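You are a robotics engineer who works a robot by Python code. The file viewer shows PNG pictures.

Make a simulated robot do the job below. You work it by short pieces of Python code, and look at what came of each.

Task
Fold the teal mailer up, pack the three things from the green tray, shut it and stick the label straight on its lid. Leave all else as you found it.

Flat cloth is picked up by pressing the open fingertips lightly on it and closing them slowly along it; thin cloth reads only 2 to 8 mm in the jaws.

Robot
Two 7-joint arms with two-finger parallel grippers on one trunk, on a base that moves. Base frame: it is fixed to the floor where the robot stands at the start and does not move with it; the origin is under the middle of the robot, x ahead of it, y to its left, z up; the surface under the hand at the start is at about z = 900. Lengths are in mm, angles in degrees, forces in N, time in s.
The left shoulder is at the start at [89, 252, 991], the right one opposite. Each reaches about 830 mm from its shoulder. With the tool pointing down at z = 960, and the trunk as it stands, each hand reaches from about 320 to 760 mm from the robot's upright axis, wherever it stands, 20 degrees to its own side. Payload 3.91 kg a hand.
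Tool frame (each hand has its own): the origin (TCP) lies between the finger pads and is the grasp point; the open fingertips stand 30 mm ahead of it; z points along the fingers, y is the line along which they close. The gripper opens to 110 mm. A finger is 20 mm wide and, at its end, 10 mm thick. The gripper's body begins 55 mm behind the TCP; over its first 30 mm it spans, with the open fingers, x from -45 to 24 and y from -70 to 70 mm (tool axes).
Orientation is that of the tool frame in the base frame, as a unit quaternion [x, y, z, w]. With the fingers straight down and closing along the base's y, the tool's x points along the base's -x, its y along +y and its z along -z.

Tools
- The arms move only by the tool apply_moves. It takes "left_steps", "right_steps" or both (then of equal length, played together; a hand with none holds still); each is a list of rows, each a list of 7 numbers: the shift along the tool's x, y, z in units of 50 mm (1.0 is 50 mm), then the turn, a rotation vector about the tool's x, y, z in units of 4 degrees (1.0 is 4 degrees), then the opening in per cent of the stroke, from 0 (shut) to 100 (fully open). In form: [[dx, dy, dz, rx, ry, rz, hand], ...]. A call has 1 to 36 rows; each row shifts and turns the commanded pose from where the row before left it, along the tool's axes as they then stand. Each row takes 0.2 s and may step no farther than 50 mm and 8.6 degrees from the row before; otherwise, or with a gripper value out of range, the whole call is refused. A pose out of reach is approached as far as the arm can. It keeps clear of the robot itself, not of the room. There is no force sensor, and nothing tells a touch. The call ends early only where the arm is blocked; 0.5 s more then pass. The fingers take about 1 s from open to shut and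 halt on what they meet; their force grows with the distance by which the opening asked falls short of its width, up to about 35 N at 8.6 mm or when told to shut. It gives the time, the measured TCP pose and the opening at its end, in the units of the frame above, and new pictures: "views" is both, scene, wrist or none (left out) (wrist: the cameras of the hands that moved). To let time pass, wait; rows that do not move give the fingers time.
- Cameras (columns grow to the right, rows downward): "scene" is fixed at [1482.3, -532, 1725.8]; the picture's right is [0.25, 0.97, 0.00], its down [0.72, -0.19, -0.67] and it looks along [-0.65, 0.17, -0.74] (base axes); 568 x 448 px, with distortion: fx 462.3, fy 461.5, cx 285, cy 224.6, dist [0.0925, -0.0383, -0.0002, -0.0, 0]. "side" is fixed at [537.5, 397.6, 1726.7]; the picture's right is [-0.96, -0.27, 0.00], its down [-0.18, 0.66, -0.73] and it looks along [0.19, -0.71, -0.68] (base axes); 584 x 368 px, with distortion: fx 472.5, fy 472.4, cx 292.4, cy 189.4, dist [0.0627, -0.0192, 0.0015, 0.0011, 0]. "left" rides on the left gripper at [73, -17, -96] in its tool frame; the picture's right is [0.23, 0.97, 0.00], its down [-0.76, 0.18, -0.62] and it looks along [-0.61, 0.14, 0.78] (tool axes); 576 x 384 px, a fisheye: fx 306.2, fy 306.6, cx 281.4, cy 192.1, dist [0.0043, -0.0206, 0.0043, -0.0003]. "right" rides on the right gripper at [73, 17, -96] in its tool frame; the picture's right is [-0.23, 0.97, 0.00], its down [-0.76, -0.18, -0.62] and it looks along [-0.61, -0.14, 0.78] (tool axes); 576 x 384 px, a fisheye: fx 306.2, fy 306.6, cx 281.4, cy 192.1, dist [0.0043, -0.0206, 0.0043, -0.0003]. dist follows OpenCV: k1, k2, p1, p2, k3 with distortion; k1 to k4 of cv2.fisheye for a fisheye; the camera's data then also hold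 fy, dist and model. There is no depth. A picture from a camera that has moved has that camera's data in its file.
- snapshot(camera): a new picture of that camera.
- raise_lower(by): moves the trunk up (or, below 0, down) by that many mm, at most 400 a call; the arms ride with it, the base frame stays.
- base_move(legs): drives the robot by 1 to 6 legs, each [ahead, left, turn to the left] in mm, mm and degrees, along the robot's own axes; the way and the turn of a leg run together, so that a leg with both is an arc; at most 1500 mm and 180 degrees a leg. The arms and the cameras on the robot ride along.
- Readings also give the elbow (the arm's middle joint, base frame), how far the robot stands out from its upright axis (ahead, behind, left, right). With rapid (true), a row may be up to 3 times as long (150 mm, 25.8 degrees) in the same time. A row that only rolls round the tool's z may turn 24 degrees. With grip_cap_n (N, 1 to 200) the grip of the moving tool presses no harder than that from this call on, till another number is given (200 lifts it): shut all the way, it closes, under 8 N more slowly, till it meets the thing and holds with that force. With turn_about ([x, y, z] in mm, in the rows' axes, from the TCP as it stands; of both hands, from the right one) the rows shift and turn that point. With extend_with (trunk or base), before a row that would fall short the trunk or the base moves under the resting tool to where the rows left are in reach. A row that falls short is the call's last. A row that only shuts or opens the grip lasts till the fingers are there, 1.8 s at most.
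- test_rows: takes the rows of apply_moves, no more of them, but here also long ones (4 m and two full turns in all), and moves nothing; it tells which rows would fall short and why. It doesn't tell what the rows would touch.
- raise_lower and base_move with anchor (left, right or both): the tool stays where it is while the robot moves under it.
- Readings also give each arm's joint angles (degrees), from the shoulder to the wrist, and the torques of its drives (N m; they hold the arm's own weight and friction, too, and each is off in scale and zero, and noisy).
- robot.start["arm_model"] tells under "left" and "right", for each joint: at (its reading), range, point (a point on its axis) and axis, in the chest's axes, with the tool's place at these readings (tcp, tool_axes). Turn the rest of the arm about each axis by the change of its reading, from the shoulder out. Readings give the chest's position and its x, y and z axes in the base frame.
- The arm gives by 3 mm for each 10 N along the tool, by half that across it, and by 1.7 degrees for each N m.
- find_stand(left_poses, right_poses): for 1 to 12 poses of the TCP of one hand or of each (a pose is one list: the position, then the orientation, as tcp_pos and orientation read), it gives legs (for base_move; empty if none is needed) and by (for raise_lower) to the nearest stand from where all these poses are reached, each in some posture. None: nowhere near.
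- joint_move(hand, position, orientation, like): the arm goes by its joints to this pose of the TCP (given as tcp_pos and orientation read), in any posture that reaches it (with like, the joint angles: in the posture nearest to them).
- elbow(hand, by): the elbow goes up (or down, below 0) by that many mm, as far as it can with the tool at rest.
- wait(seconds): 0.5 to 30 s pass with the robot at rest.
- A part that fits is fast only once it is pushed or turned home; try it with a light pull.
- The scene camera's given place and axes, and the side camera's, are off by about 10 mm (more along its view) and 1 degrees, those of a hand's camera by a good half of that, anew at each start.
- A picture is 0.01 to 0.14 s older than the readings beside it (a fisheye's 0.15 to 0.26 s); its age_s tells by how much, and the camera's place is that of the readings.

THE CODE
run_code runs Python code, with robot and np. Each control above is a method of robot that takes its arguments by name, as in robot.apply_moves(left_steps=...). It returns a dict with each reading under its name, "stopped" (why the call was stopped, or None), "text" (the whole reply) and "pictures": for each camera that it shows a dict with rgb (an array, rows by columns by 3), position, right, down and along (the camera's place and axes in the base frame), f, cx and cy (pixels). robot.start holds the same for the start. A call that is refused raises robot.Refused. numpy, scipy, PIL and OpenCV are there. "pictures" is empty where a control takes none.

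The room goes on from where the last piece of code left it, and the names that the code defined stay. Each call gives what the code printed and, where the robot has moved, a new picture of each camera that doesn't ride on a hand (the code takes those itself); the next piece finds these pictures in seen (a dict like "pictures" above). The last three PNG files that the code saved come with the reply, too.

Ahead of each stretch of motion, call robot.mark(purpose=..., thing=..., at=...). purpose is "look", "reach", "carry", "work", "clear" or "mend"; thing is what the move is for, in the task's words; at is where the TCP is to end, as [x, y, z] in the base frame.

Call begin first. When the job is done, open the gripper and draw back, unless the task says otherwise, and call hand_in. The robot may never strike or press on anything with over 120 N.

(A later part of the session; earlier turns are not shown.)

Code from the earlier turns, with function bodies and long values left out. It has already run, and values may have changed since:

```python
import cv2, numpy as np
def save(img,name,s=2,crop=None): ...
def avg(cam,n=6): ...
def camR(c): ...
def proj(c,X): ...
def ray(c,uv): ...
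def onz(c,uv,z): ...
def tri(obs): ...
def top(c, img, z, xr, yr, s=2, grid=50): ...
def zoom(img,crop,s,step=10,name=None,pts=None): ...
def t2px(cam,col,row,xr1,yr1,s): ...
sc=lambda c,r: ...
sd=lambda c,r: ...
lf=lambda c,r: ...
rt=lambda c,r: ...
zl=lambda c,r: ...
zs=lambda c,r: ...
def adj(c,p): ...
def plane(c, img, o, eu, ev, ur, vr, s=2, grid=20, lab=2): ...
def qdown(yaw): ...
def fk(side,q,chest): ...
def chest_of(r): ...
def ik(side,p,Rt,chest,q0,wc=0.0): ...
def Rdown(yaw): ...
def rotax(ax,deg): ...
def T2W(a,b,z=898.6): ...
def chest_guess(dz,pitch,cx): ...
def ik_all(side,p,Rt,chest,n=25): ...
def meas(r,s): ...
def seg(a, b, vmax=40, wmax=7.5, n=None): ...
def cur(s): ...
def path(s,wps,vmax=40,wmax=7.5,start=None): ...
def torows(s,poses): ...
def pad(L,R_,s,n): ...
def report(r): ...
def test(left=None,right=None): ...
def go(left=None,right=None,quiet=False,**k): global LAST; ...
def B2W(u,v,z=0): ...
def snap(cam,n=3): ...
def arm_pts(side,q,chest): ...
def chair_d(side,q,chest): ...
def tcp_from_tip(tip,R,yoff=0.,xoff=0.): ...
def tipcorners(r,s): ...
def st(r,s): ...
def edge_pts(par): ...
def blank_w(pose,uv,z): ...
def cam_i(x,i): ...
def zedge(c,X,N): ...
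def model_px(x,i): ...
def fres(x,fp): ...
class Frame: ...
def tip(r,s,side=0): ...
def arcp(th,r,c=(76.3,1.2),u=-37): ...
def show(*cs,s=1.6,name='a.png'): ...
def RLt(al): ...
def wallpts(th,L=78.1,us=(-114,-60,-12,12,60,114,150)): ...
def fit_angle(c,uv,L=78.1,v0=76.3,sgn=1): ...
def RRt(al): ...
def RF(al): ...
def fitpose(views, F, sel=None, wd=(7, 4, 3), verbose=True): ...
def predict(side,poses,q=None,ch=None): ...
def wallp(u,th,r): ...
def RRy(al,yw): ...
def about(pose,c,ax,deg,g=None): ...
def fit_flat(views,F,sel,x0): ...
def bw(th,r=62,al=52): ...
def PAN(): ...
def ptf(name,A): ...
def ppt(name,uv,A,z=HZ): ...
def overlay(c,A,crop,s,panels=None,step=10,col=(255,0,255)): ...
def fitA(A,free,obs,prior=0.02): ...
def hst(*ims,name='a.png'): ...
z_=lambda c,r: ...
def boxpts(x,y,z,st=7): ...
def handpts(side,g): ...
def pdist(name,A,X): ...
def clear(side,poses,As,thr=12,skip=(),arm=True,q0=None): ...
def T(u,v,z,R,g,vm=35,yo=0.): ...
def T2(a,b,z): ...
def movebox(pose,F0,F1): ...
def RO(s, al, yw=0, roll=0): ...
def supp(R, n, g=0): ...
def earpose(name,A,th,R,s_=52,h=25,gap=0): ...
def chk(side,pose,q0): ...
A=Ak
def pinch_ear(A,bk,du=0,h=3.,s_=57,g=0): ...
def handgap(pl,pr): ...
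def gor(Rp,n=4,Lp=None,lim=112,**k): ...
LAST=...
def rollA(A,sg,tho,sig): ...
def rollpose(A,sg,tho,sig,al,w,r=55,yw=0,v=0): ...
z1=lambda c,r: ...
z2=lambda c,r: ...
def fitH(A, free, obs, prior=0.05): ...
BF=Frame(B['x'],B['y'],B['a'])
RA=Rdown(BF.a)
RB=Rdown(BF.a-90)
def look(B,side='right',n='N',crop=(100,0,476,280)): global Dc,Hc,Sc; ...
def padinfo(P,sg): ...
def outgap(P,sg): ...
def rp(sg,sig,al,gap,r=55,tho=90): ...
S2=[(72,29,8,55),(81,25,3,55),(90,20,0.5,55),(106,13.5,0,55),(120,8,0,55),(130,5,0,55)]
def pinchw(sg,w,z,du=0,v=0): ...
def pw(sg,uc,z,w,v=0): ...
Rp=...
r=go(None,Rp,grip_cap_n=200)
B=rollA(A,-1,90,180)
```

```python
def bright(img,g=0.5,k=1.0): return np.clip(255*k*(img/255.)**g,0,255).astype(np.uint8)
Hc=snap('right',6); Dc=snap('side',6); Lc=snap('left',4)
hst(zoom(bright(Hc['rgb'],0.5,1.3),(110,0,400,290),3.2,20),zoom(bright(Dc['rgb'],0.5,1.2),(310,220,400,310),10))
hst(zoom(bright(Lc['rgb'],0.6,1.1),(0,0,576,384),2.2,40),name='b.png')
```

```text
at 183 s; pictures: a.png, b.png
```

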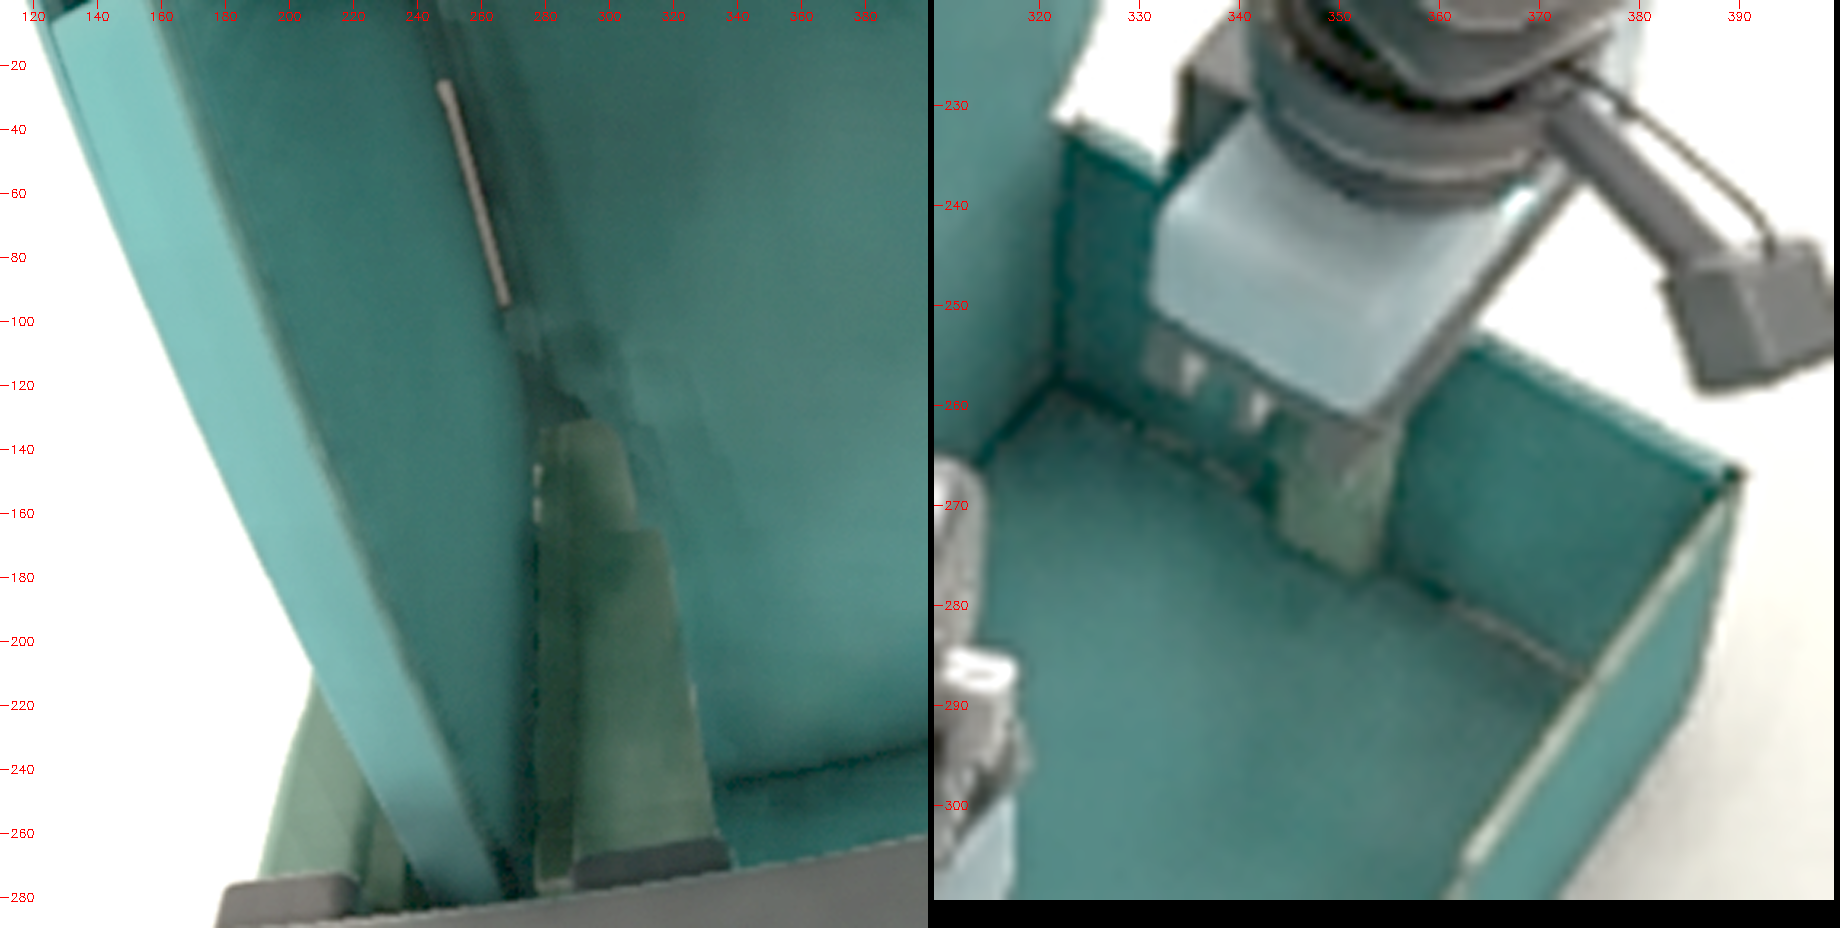

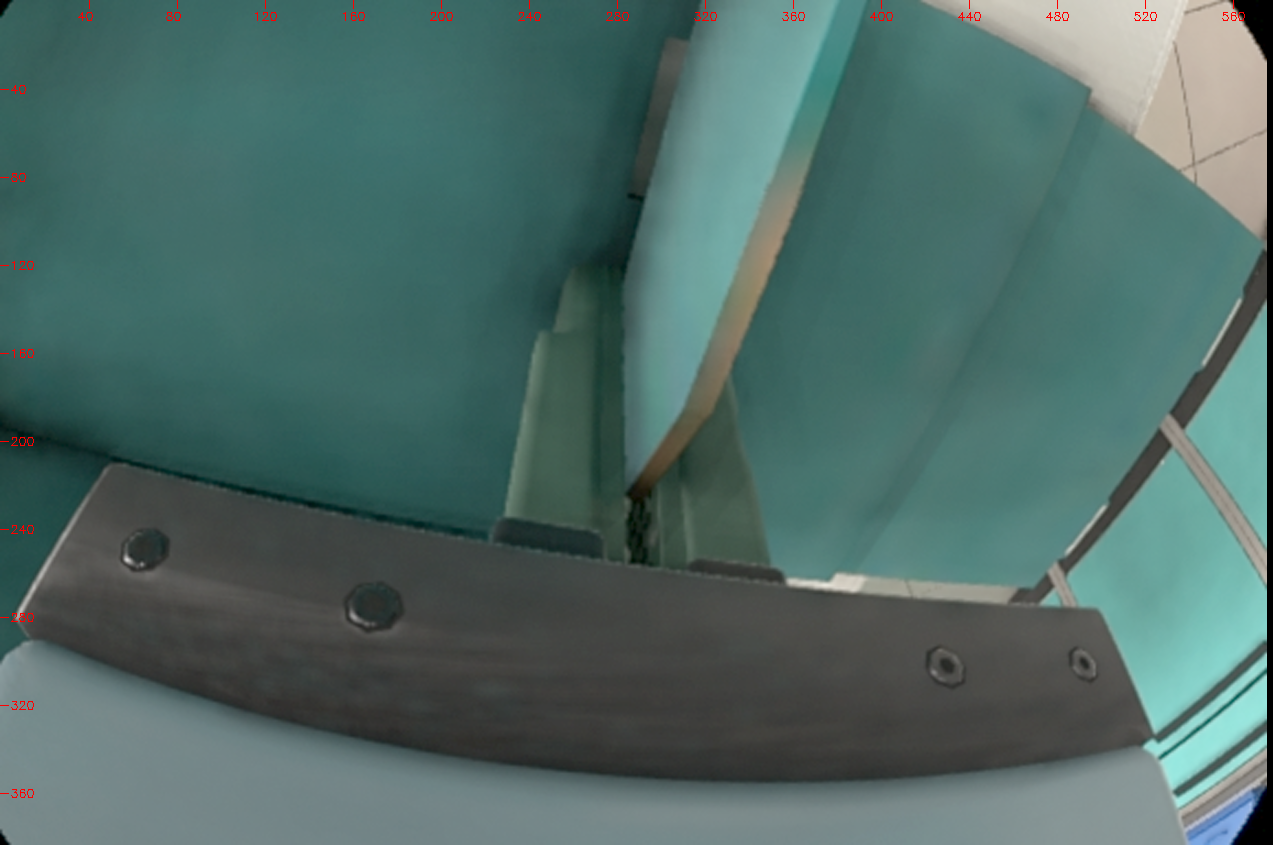

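```python
print(np.round(BF.b(tip(LAST,'right')),1),np.round(BF.b(tip(LAST,'left')),1))
Sc=snap('scene',3); Dc=snap('side',3)
F2=fitpose([Sc,Dc],BF,lambda uv:(np.abs(uv[:,1])<78)&(uv[:,0]>0))
def earpose2(name,A,th,R,w,s_=54,h=25,gap=0):
    sg=1 if name[-1]=='P' else -1; vs=1 if name[1]=='f' else -1
    B=dict(A); B[name]=th; Rm,_=ptf(name,B); n=-Rm[:,2]; X=ppt(name,[(sg*(114+s_),vs*(76.4+h))],B,z=0)[0]
    c=X+n*(5*abs(R[:,1]@n)+10*abs(R[:,0]@n)+gap)
    return (tcp_from_tip(c,R,sg*(w/2+5)),R,w)
A.update(oN=90,sN=90,iN=90)
sw=[(90,3,-4),(102,5,-7),(116,7,-9),(130,9,-11),(143,10,-13),(154,10,-14),(162,10,-14),(166,10,-14)]
Le=[earpose2('ebP',A,th,RO(1,al,0,ro),36) for th,al,ro in sw]
p0=cur('left')
Lp=[T(113,0,8,RB,22)[:3],T(112,-4,16,RB,36)[:3],T(109,-16,24,RO(1,1,0,-2),36)[:3]]
for P in Lp+Le: print(np.round(BF.b(P[0]+P[1]@np.array([0,P[2]/2+5,30])),1),end=' ')
q=clear('left',Lp+Le,[A]*3+[dict(A,ebP=s[0]) for s in sw],thr=10,skip=[('f','base')]); print(np.round(q[-1]))
print([handgap(P,cur('right')) for P in Le])
```

```text
[-113.7   -2.7    8.1] [114.9  -1.7   3.4]
pose [ 620.37 -127.92   69.45] [21, 0] rms px 0.2
[129.  -0.   8.] [135.  -4.  16.] [132.  -16.   23.6] [120.1 -23.8  28.9] [110.6 -23.3  28.9] [ 99.1 -25.   28.8] [ 87.7 -29.3  28.6] [ 77.8 -36.   28.2] [ 70.6 -43.6  27.9] [ 66.2 -50.1  27.5] [ 64.3 -53.7  27.3] 0 [('f+', 'efP', 9), ('f+', 'ebP', 9), ('f+', 'oP', 6)]
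3 [('f+', 'ebP', 0)]
4 [('f+', 'ebP', 0)]
5 [('f+', 'ebP', 0)]
6 [('f+', 'ebP', 0)]
7 [('f+', 'ebP', 0)]
8 [('f+', 'ebP', 0)]
9 [('f+', 'ebP', 0), ('body', 'lid', 9)]
10 [('f+', 'ebP', 0), ('body', 'lid', 5)]
[ 106.   30.  -94.  101. -106.   72. -105.]
[100, 93, 85, 77, 69, 62, 57, 56]
at 183 s; pictures: none, as the robot has not moved
```

```python
def setBF(x,y,a):
    global BF,RA,RB
    BF=Frame(x,y,a); A.update(x=x,y=y,a=a); RA=Rdown(a); RB=Rdown(a-90)
setBF(620.2,-127.9,69.35)
sw=[(90,3,-4),(102,5,-7),(116,7,-10),(130,9,-13),(143,10,-15),(154,10,-17),(162,10,-18),(166,10,-18)]
Le=[earpose2('ebP',A,th,RO(1,al,0,ro),36) for th,al,ro in sw]
Lp=[T(113,0,8,RB,22)[:3],T(112,-4,16,RB,36)[:3],T(109,-16,24,RO(1,1,0,-2),36)[:3]]
q=clear('left',Lp+Le,[A]*3+[dict(A,ebP=s[0]) for s in sw],thr=10,skip=[('f','base'),('f','ebP')]); print(np.round(q[-1]))
RH=T(-114.8,0,-1,RB,0)[:3]
robot.mark(purpose='work',thing='teal mailer: crease the left back ear so that it stands square',at=[float(x) for x in Le[-1][0]])
r=go(Lp+Le,[RH]); print(np.round(BF.b(tip(LAST,'right')),1),np.round(BF.b(tip(LAST,'left',1)),1))
Lc=snap('left',2); Sc=snap('scene',2); Dc=snap('side',2); B=dict(A,ebP=165)
hst(zoom(bright(Lc['rgb'],.6,1.1),(100,0,476,300),2.2,20),overlay(Lc,B,(100,0,476,300),2.2,step=20,panels=['base','front','efP','ebP','back','oP']))
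hst(overlay(Sc,B,(250,50,480,220),3.5),name='b.png')
```

```text
0 [('f+', 'efP', 9), ('f+', 'oP', 6)]
5 [('f+', 'efP', 10)]
[ 106.   30.  -95.  104. -111.   70. -102.]
left at [678.5 -98.5 960.2] err [1.  0.9 0.7] [0.1 0.2 0.1] open 36.1 q [ 105.   30.  -94.  104. -111.   71. -103.]
right at [ 580.3 -233.8  937.2] err [0.6 1.5 7.9] [-0.2 -0.3 -0.2] open 8.8 q [ 128.   17. -126.   97.  105.  -59.   69.]
[-113.2   -0.2    6.9] [ 60.7 -54.1  28.8]
at 187 s; pictures: scene, side, a.png, b.png
```

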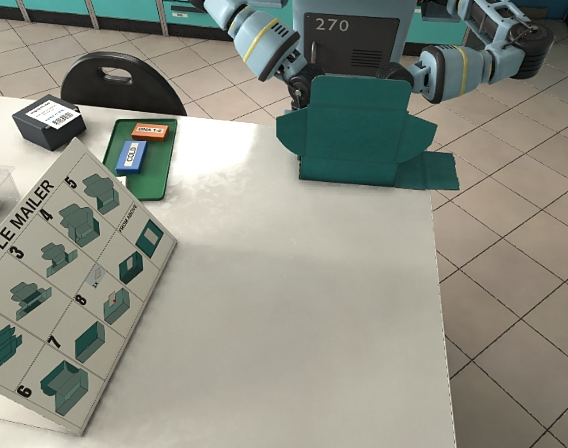

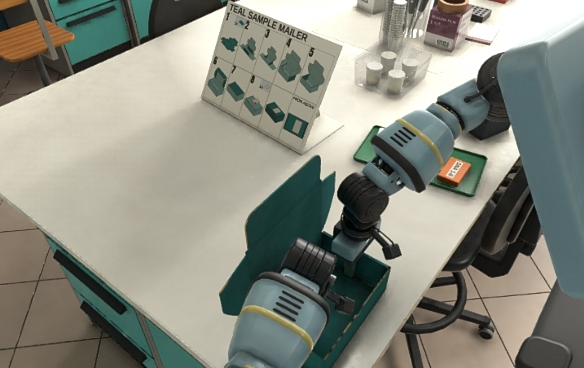

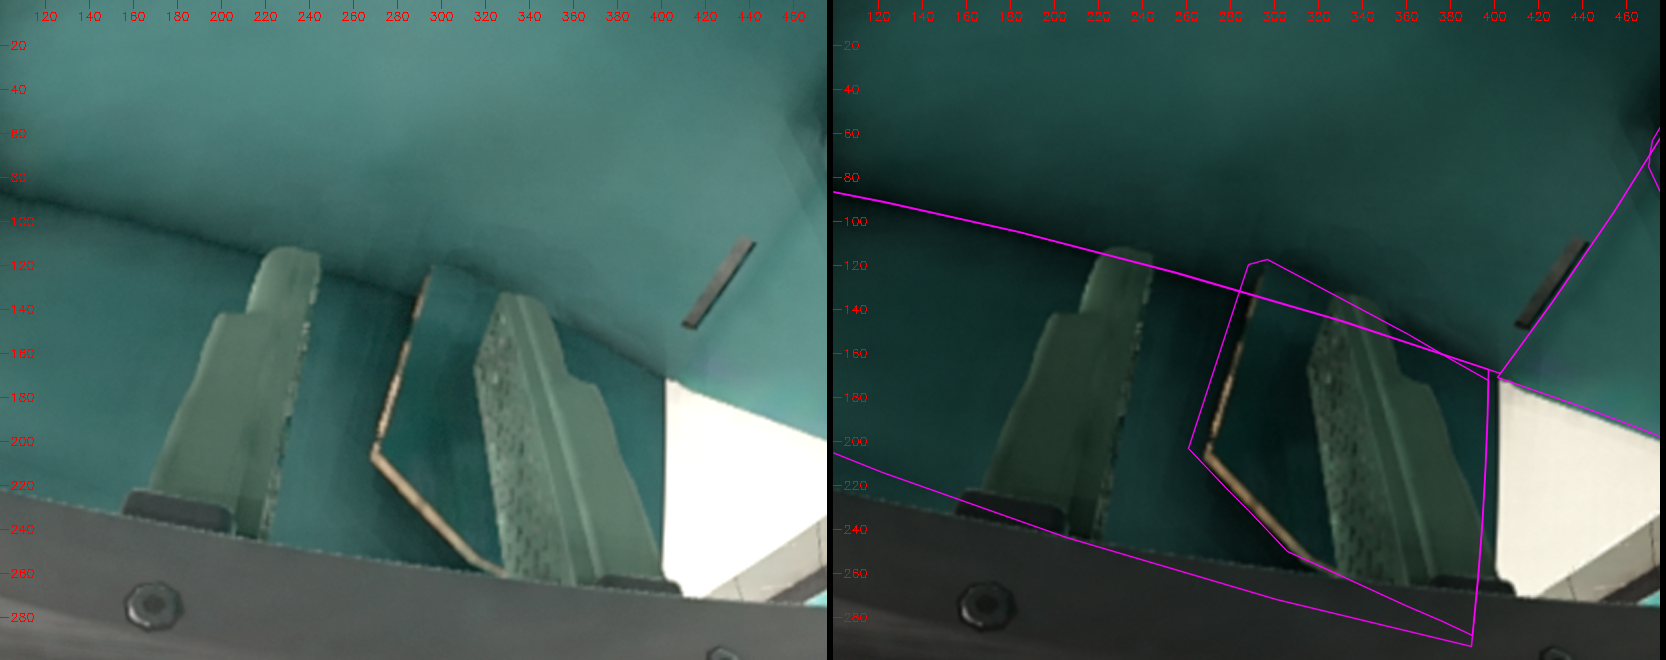

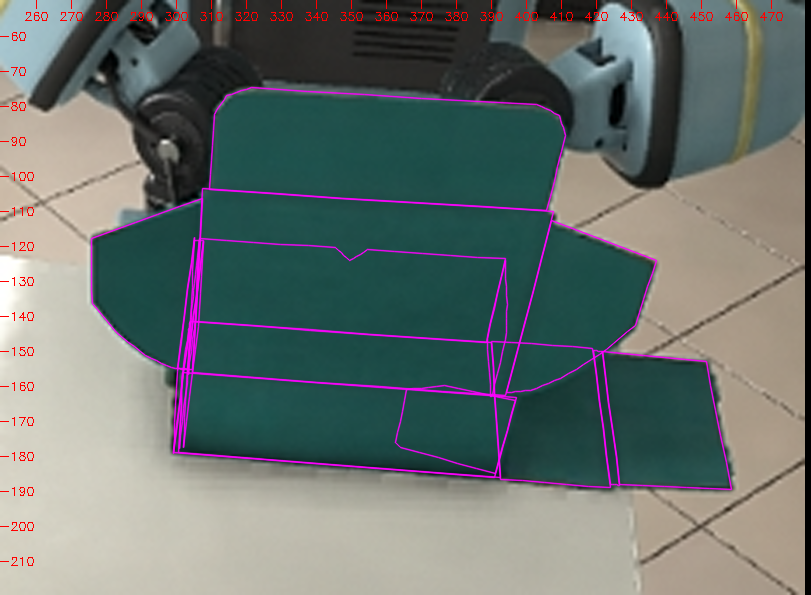

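```python
LAST=robot.wait(seconds=5)
Lb=[Le[i] for i in (6,5,4,3,2,1)]+[earpose2('ebP',A,th,RO(1,al,0,ro),36,h=h) for th,al,ro,h in [(93,4,-4,28),(85,4,-2,34)]]
Lb+=path('left',[T(113,-22,70,RO(1,6,2,0),36,30),T(128,-16,102,RO(1,10,3,0),24,30)],start=Lb[-1])
q=clear('left',Lb[6:],A,thr=6,skip=[('f','base')])
robot.mark(purpose='clear',thing='teal mailer: left back ear',at=[float(x) for x in Lb[-1][0]])
r=go(Lb)
Lc=snap('left',2); Sc=snap('scene',2); Dc=snap('side',2)
hst(zoom(bright(Lc['rgb'],.6,1.1),(100,0,476,300),2.2,20),overlay(Lc,A,(100,0,476,300),2.2,step=20,panels=['base','front','efP','ebP','back','oP']))
```

```text
0 [('f+', 'ebP', -1)]
1 [('f+', 'ebP', 6)]
left at [ 681.    -6.7 1031.8] err [-0.9  2.1 -0. ] [ 0. -0. -0.] open 24.0 q [ 113.   42.  -88.  104.  -84.   84. -114.]
right at [ 581.7 -234.3  935.9] err [2.  1.  6.6] [-0.1 -0.5  0. ] open 8.8 q [ 130.   17. -127.   97.  106.  -58.   68.]
at 194 s; pictures: scene, side, a.png
```

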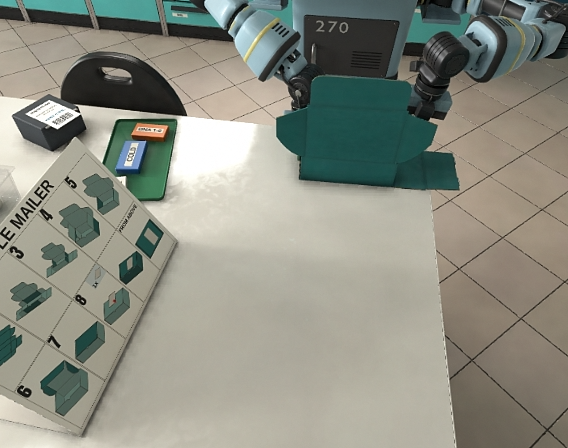

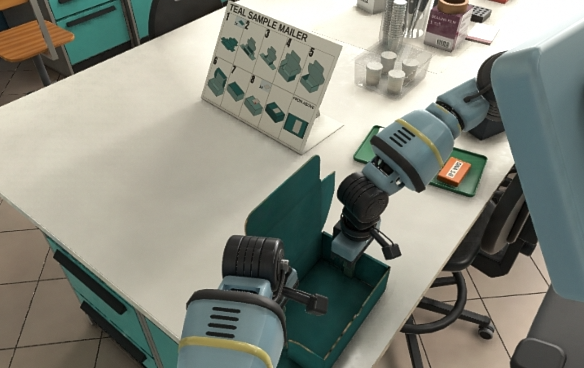

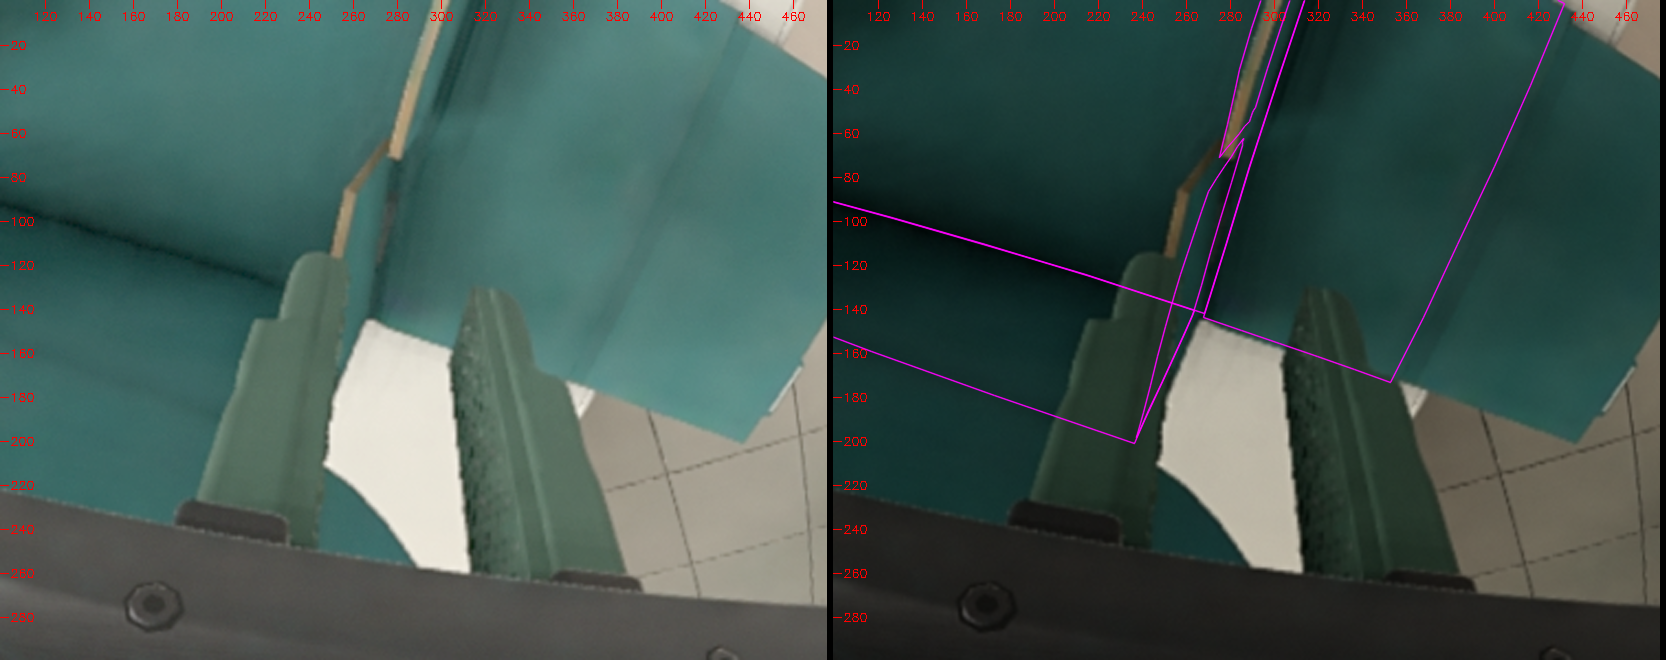

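```python
B=fitA(A,['ebP','efP'],[(Lc,'ebP',(163,-149.5),(258,86)),(Lc,'ebP',(188,-137.3),(276.5,64)),(Lc,'efP',(188,137.3),(279.5,71))])
A.update(ebP=B['ebP'],efP=B['efP'])
def scoop(sg,tho,sig,al,yw,d=18):
    n_='P' if sg>0 else 'N'; B=rollA(A,sg,tho,sig); E=ppt('i'+n_,[(sg*279.7,0)],B,z=0)[0]; R=RO(sg,al,yw)
    return (E-R@np.array([0,-sg*10.,30-d])+[0,0,0],R,0)
AL=44
S0=[(0,0,AL,12),(6,2,AL,11),(13,5,AL,10),(22,9,AL,9),(32,13,AL,7)]
Ls=[scoop(1,*s) for s in S0]
SL=[(43,17,44,0,5),(54,22,44,15,3),(65,27,44,35,1),(76,31,43,55,0),(85,36,41,72,0),(90,43,39,78,0),(91,53,36,78,0),(91,63,33,78,0)]
Lr=[rollpose(A,1,tho,sig,al,w,r=57,yw=yw) for tho,sig,al,w,yw in SL]
e=Ls[0]; up=-e[1][:,2]
La=path('left',[T(225,-4,70,RO(1,28,8),0,40),T(300,0,22,RO(1,40,12),0,40),(e[0]+BF.u*22+[0,0,-6],e[1],0,30),(e[0]+BF.u*8+[0,0,-9],e[1],0,20)])
for P in La+Ls+Lr: print(np.round(BF.b(P[0]+P[1][:,2]*30)).tolist(),end=' ')
print()
q=clear('left',La+Ls+Lr,[A]*len(La)+[rollA(A,1,s[0],s[1]) for s in S0+SL],thr=7); print(np.round(q[len(La)]),np.round(q[len(La)+4]),np.round(q[-1]),len(La))
```

```text
{'ebP': 87.5, 'efP': 88.2} res [ 0.1 48.8 -0.9 24.3 -0.2  1.1]
[160.0, -12.0, 91.0] [193.0, -8.0, 80.0] [225.0, -4.0, 70.0] [250.0, -3.0, 54.0] [275.0, -1.0, 38.0] [300.0, 0.0, 22.0] [298.0, -1.0, -2.0] [297.0, -1.0, -26.0] [283.0, -1.0, -29.0] [275.0, -1.0, -20.0] [273.0, -1.0, -0.0] [269.0, -1.0, 23.0] [258.0, -1.0, 52.0] [239.0, -1.0, 80.0] [217.0, 0.0, 102.0] [195.0, 0.0, 115.0] [171.0, 0.0, 120.0] [147.0, 0.0, 116.0] [127.0, -0.0, 108.0] [112.0, 0.0, 100.0] [104.0, -0.0, 93.0] [99.0, 0.0, 87.0] 
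7 [('body', 'table', -4)]
8 [('f-', 'iP', 6), ('body', 'table', -7)]
9 [('f-', 'iP', -1), ('body', 'table', 2)]
10 [('f-', 'iP', -1)]
11 [('f-', 'iP', -1)]
12 [('f-', 'iP', 0)]
13 [('f-', 'iP', -1)]
14 [('f-', 'iP', 0)]
15 [('f-', 'iP', 0)]
16 [('f-', 'iP', 0)]
17 [('f-', 'iP', 0)]
18 [('f-', 'iP', 0)]
19 [('f-', 'iP', 0)]
20 [('f-', 'iP', 0)]
21 [('f-', 'iP', 0)]
[  85.   73.  -84.   99.  -57.   49. -161.] [  95.   72.  -80.  105.  -59.   60. -150.] [ 105.   51.  -86.  108.  -75.   63. -125.] 9
at 194 s; pictures: none, as the robot has not moved
```

```python
A.update(ebP=95,efP=88.5)
robot.mark(purpose='reach',thing='teal mailer: left end wall',at=[float(x) for x in Ls[0][0]])
r=go(La,quiet=True)
robot.mark(purpose='work',thing='teal mailer: fold the left end wall up',at=[float(x) for x in Lr[2][0]])
r=go(Ls+Lr[:3])
def lookL(B,crop=(100,0,476,300)):
    global Lc,Sc,Dc
    Lc=snap('left',2); Sc=snap('scene',2); Dc=snap('side',2); pn=['base','front','back','efP','ebP','oP','sP','iP']
    hst(zoom(bright(Lc['rgb'],.7,1.05),crop,2.2,20),overlay(Lc,B,crop,2.2,step=20,panels=pn))
    hst(overlay(Sc,B,(280,60,480,210),4,panels=pn),overlay(Dc,B,(190,230,400,368),4,panels=pn),name='b.png')
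lookL(rollA(A,1,65,27))
```

```text
left at [ 687.3   51.8 1043.9] err [ 0.  -0.1  2.5] [ 0.2 -0.4 -0.1] open 34.4 q [ 101.   64.  -80.  107.  -61.   63. -142.]
right at [ 580.6 -235.1  936.1] err [0.9 0.2 6.8] [-0.1 -0.5  0.4] open 8.8 q [ 130.   17. -127.   97.  106.  -58.   68.]
at 199 s; pictures: scene, side, a.png, b.png
```

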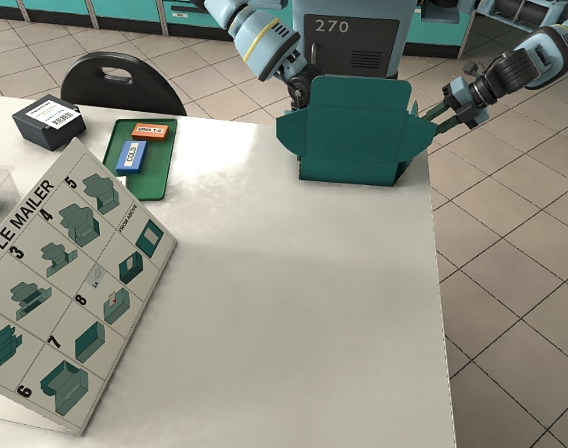

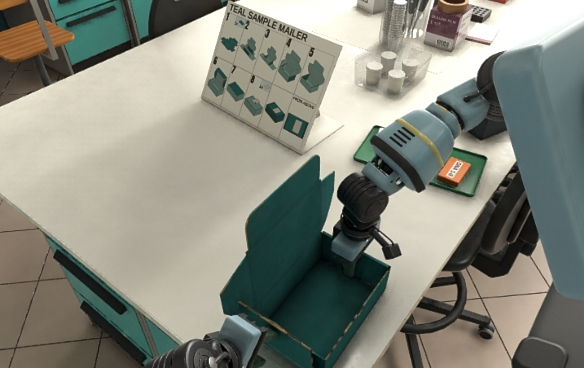

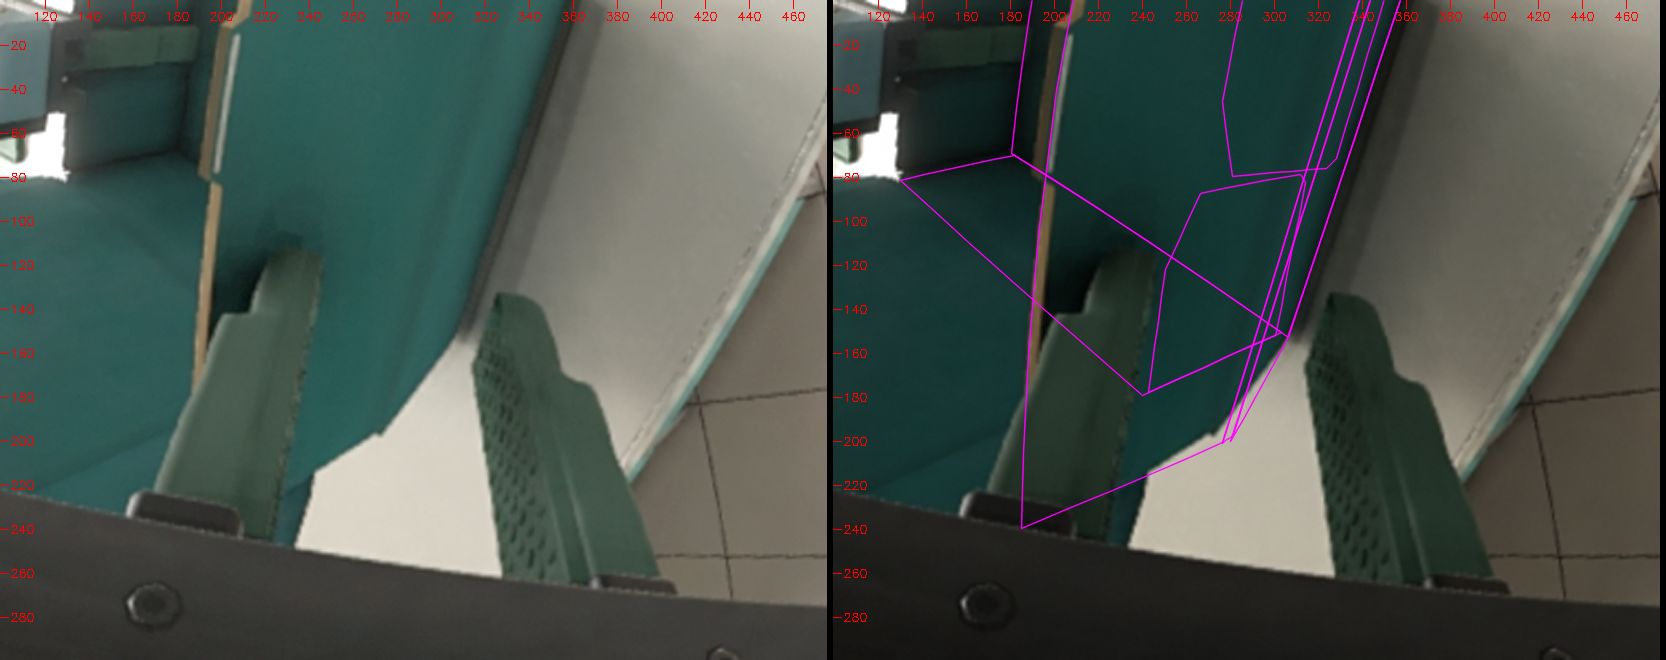

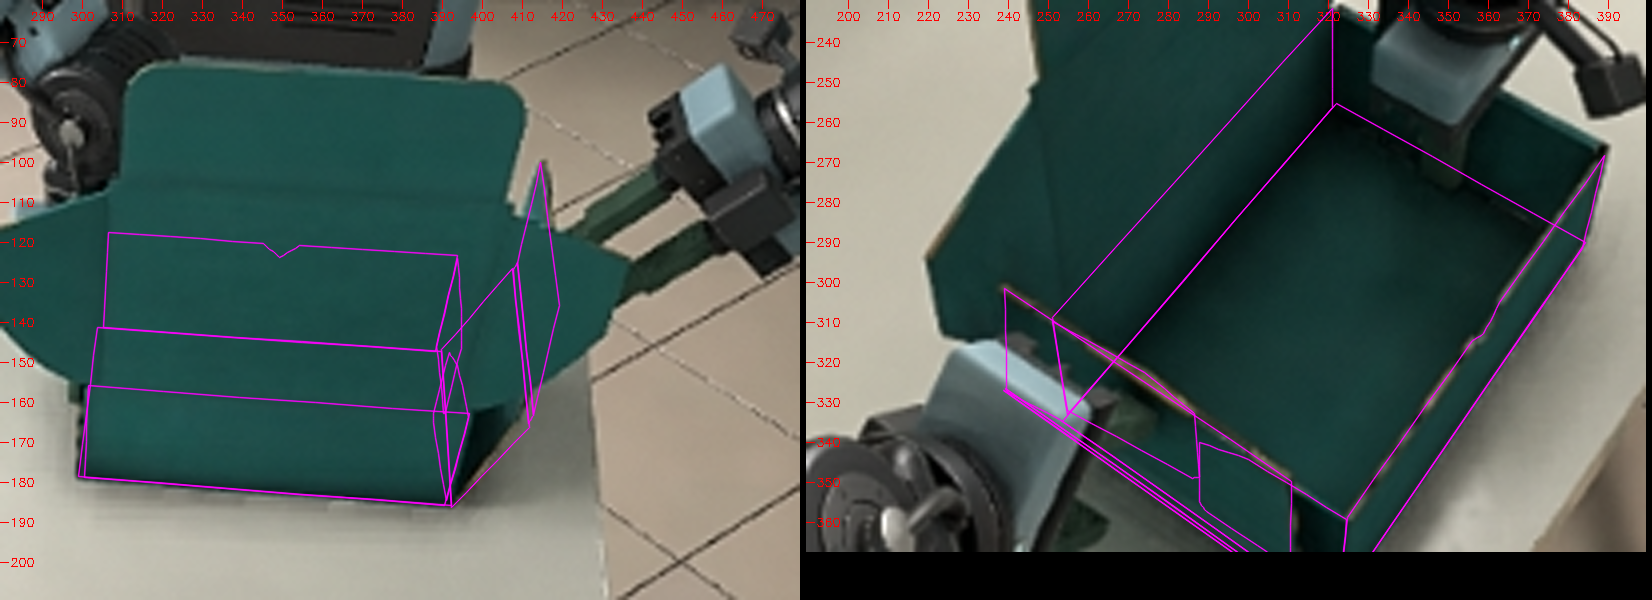

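```python
S2=[(72,29,8,57),(81,25,3,57),(90,20,0.5,57),(106,13.5,0,57),(120,8,0,57),(130,5,0,58)]
L2=[rp(1,*s) for s in S2]; print([p[2] for p in L2])
q=clear('left',Lr[3:]+L2,[rollA(A,1,s[0],s[1]) for s in SL[3:]]+[rollA(A,1,90,s[0]) for s in S2],thr=6,skip=[('f',n) for n in ('iP','oP','sP','efP','ebP')])
robot.mark(purpose='work',thing='teal mailer: roll the left inner end wall in',at=[float(x) for x in L2[-1][0]])
r=go(Lr[3:]+L2)
lookL(rollA(A,1,90,130),(100,20,476,320))
```

```text
[np.float64(71.3), np.float64(66.1), np.float64(62.5), np.float64(59.1), np.float64(54.1), np.float64(49.9)]
left at [655.4 -36.8 978.2] err [1.  0.4 2.9] [ 0.2 -0.3  0.2] open 50.7 q [ 112.   35.  -97.  104.  -89.   80. -109.]
right at [ 580.7 -235.1  936. ] err [1.  0.2 6.7] [-0.2 -0.4  0.3] open 8.6 q [ 130.   17. -127.   97.  106.  -58.   68.]
at 201 s; pictures: scene, side, a.png, b.png
```

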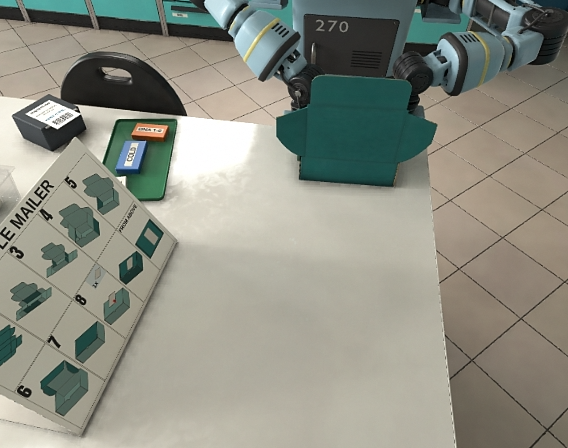

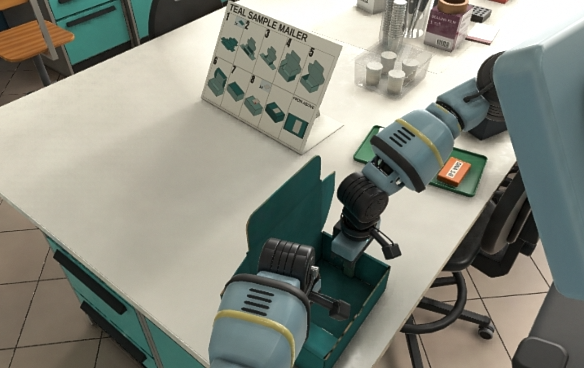

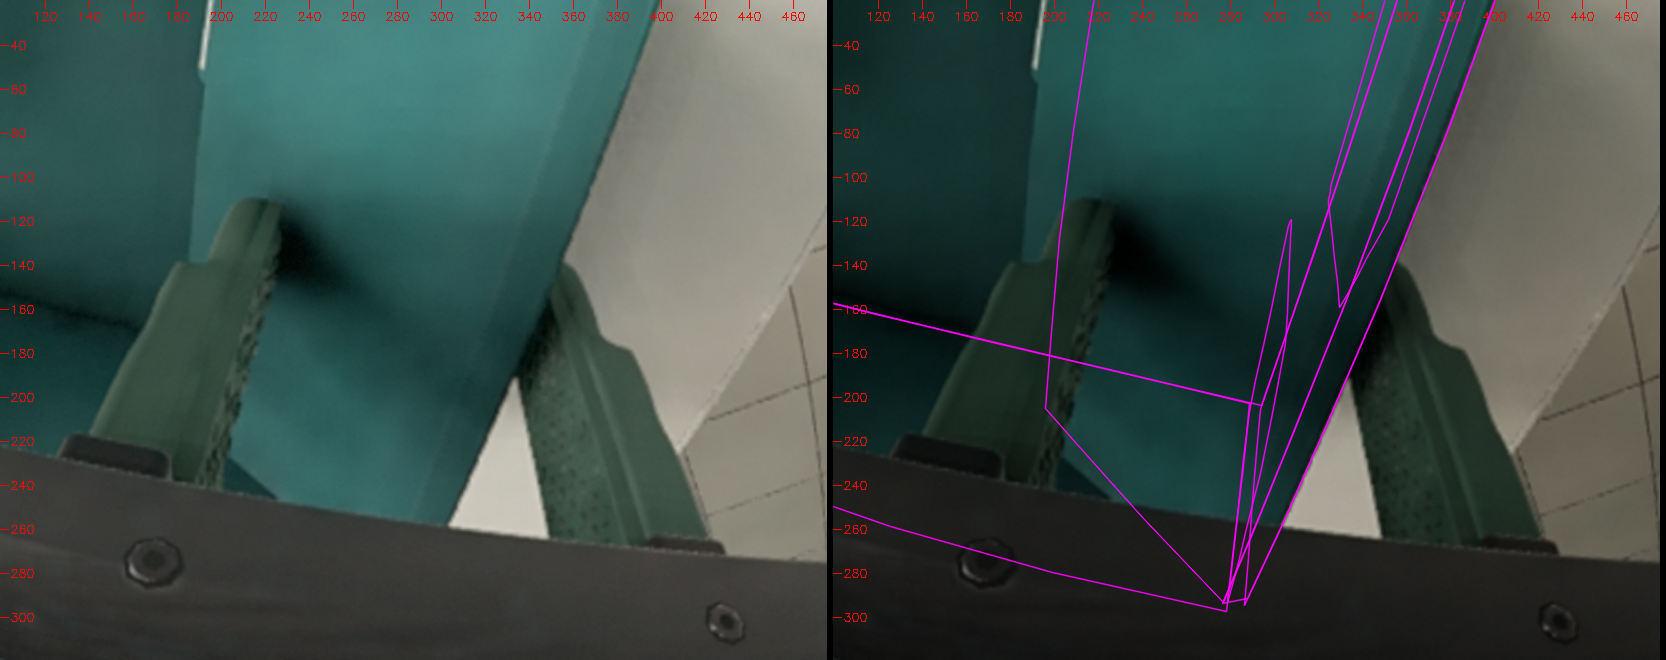

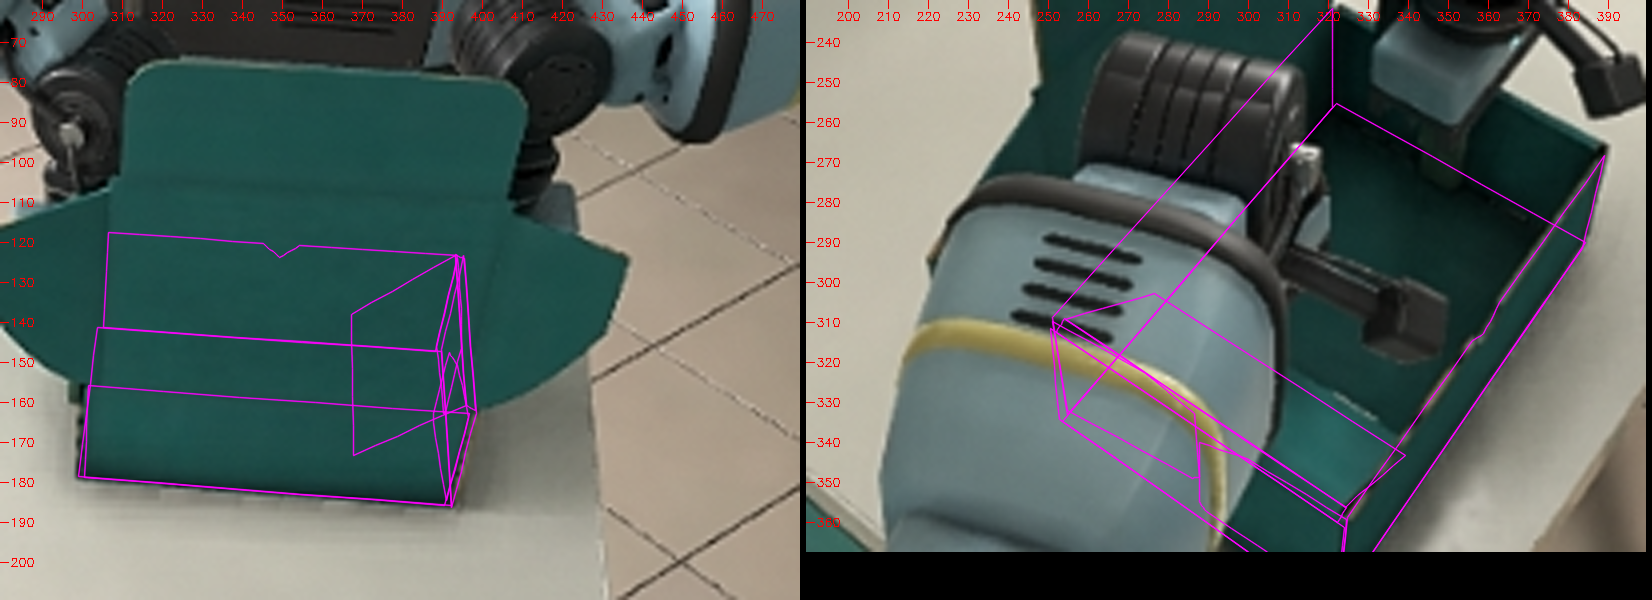

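```python
Lp=[(pw(1,97.5,37,44)[0],RO(1,2),44),pw(1,100,27,39),pw(1,102.5,17,35),pw(1,104,9,31.5),pw(1,105.5,4,28),pw(1,107.5,3,20),pw(1,110.5,3,10),pw(1,113.5,3,0)]
robot.mark(purpose='work',thing='teal mailer: press the foot of the left inner end wall out to the slots',at=[float(x) for x in Lp[-1][0]])
r=go(Lp,grip_cap_n=200)
lookL(rollA(A,1,90,180),(100,0,476,300)); print(np.round(BF.b(tip(LAST,'left')),1))
```

```text
left at [660.8 -20.2 939.7] err [0.6 1.5 6.4] [ 0.  -0.5  0. ] open 8.8 q [ 111.   34. -101.  104.  -92.   79. -109.]
right at [ 580.6 -235.5  935.9] err [ 0.9 -0.2  6.6] [-0.2 -0.4  0.3] open 8.6 q [ 130.   17. -127.   97.  106.  -58.   68.]
[115.2  -0.2   9.4]
at 203 s; pictures: scene, side, a.png, b.png
```

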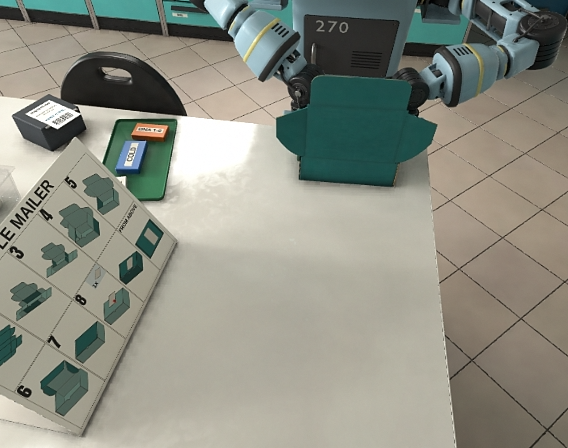

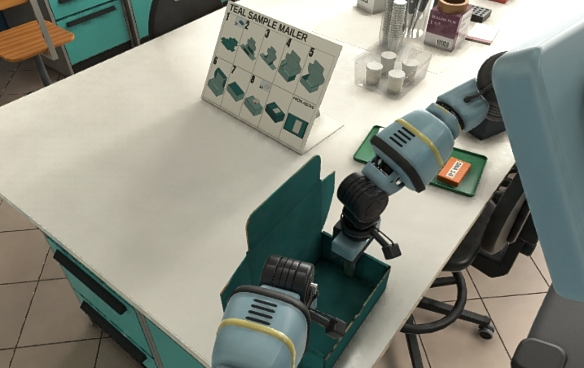

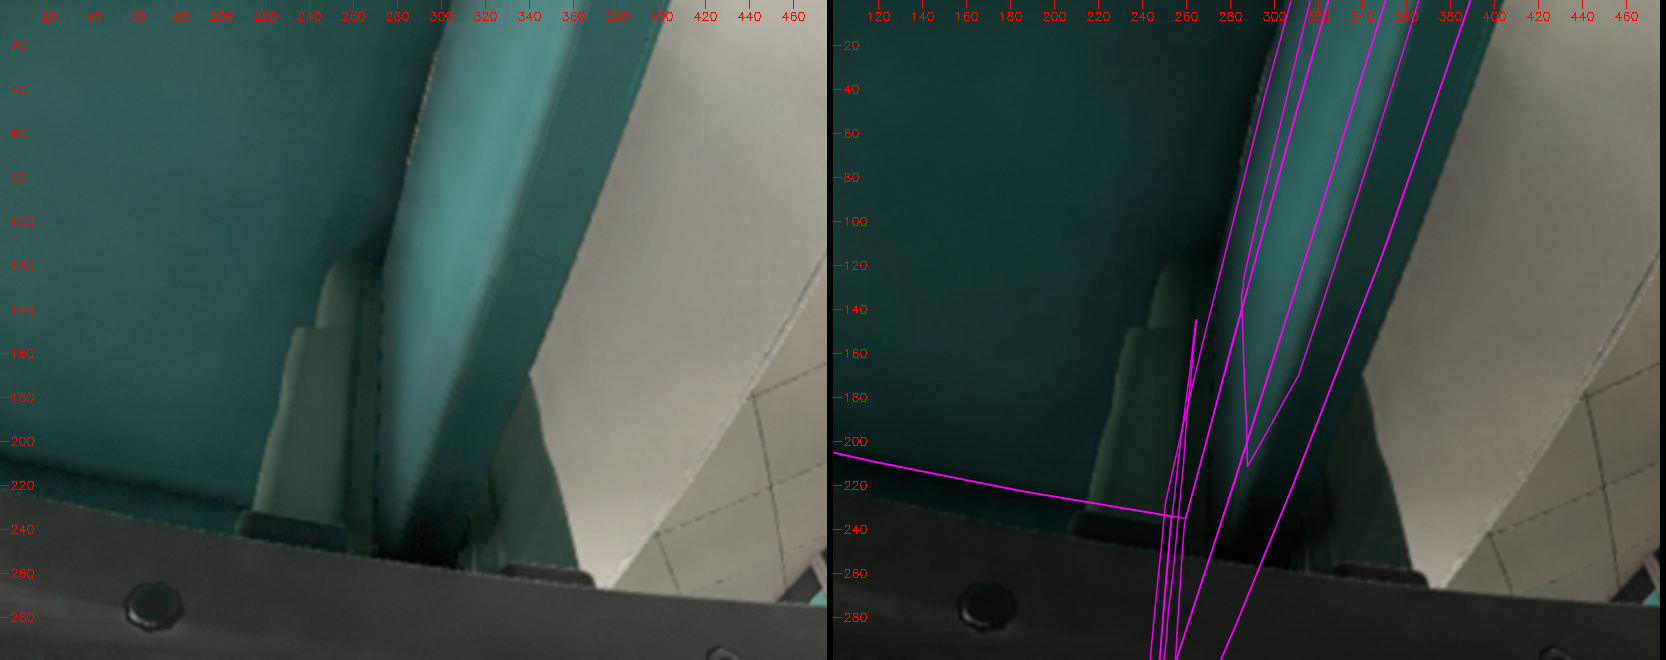

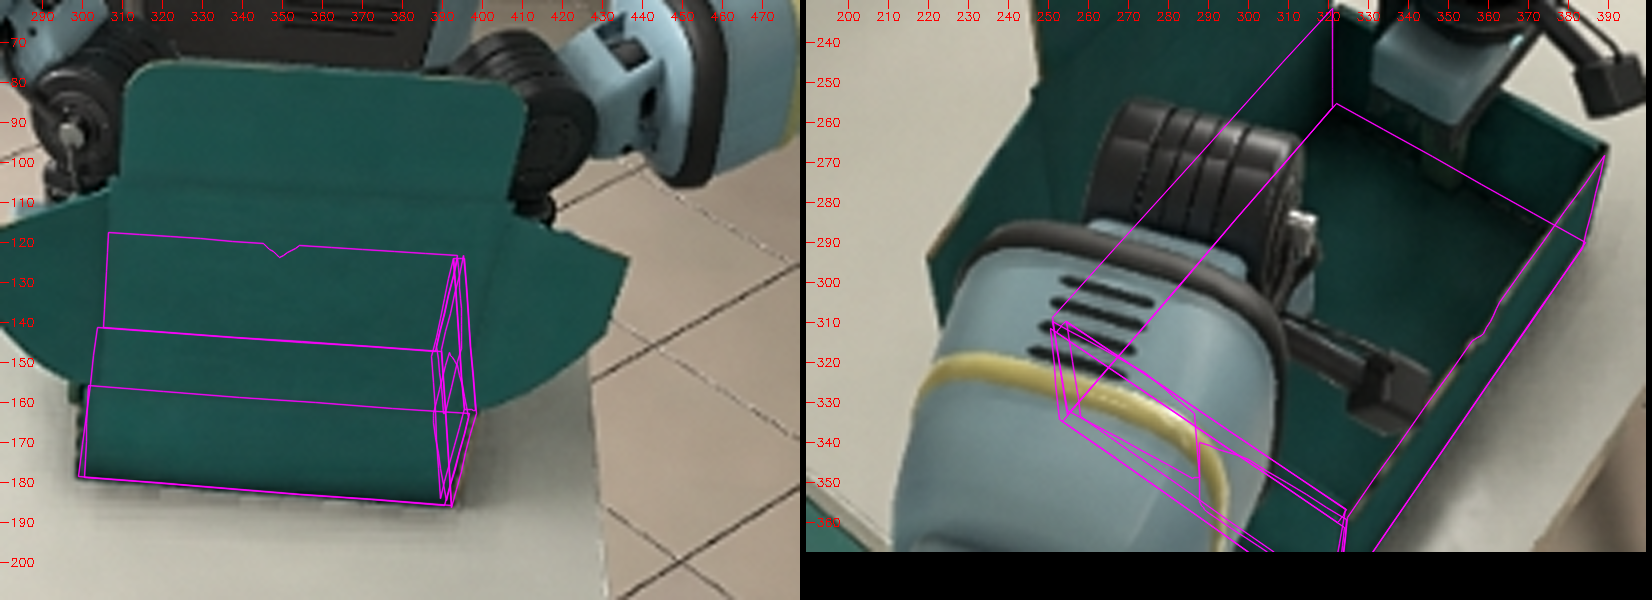

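```python
Lp=[pw(1,114.5,9,14),pw(1,111,12,30)]; Rp=[pw(-1,114.5,7,14),pw(-1,111,12,30)]
robot.mark(purpose='clear',thing='teal mailer: end walls',at=[float(x) for x in Rp[-1][0]])
r=go(Lp,Rp)
Lc=snap('left',3); Rc=snap('right',3); A.update(oP=90,sP=90,iP=90,ebP=90,efP=90)
hst(zoom(bright(Lc['rgb'],.5,1.2),(170,0,470,290),2.8,20),zoom(bright(Rc['rgb'],.5,1.2),(100,0,400,290),2.8,20))
```

```text
left at [659.2 -23.1 943.2] err [-0.1  0.9  0.9] [-0.1  0.   0. ] open 30.0 q [ 112.   34. -101.  104.  -92.   80. -108.]
right at [ 583.1 -232.3  942.4] err [ 2.  -0.5  0.1] [-0.4 -0.2  0.3] open 30.1 q [ 130.   16. -126.   97.  107.  -59.   68.]
at 205 s; pictures: scene, side, a.png
```

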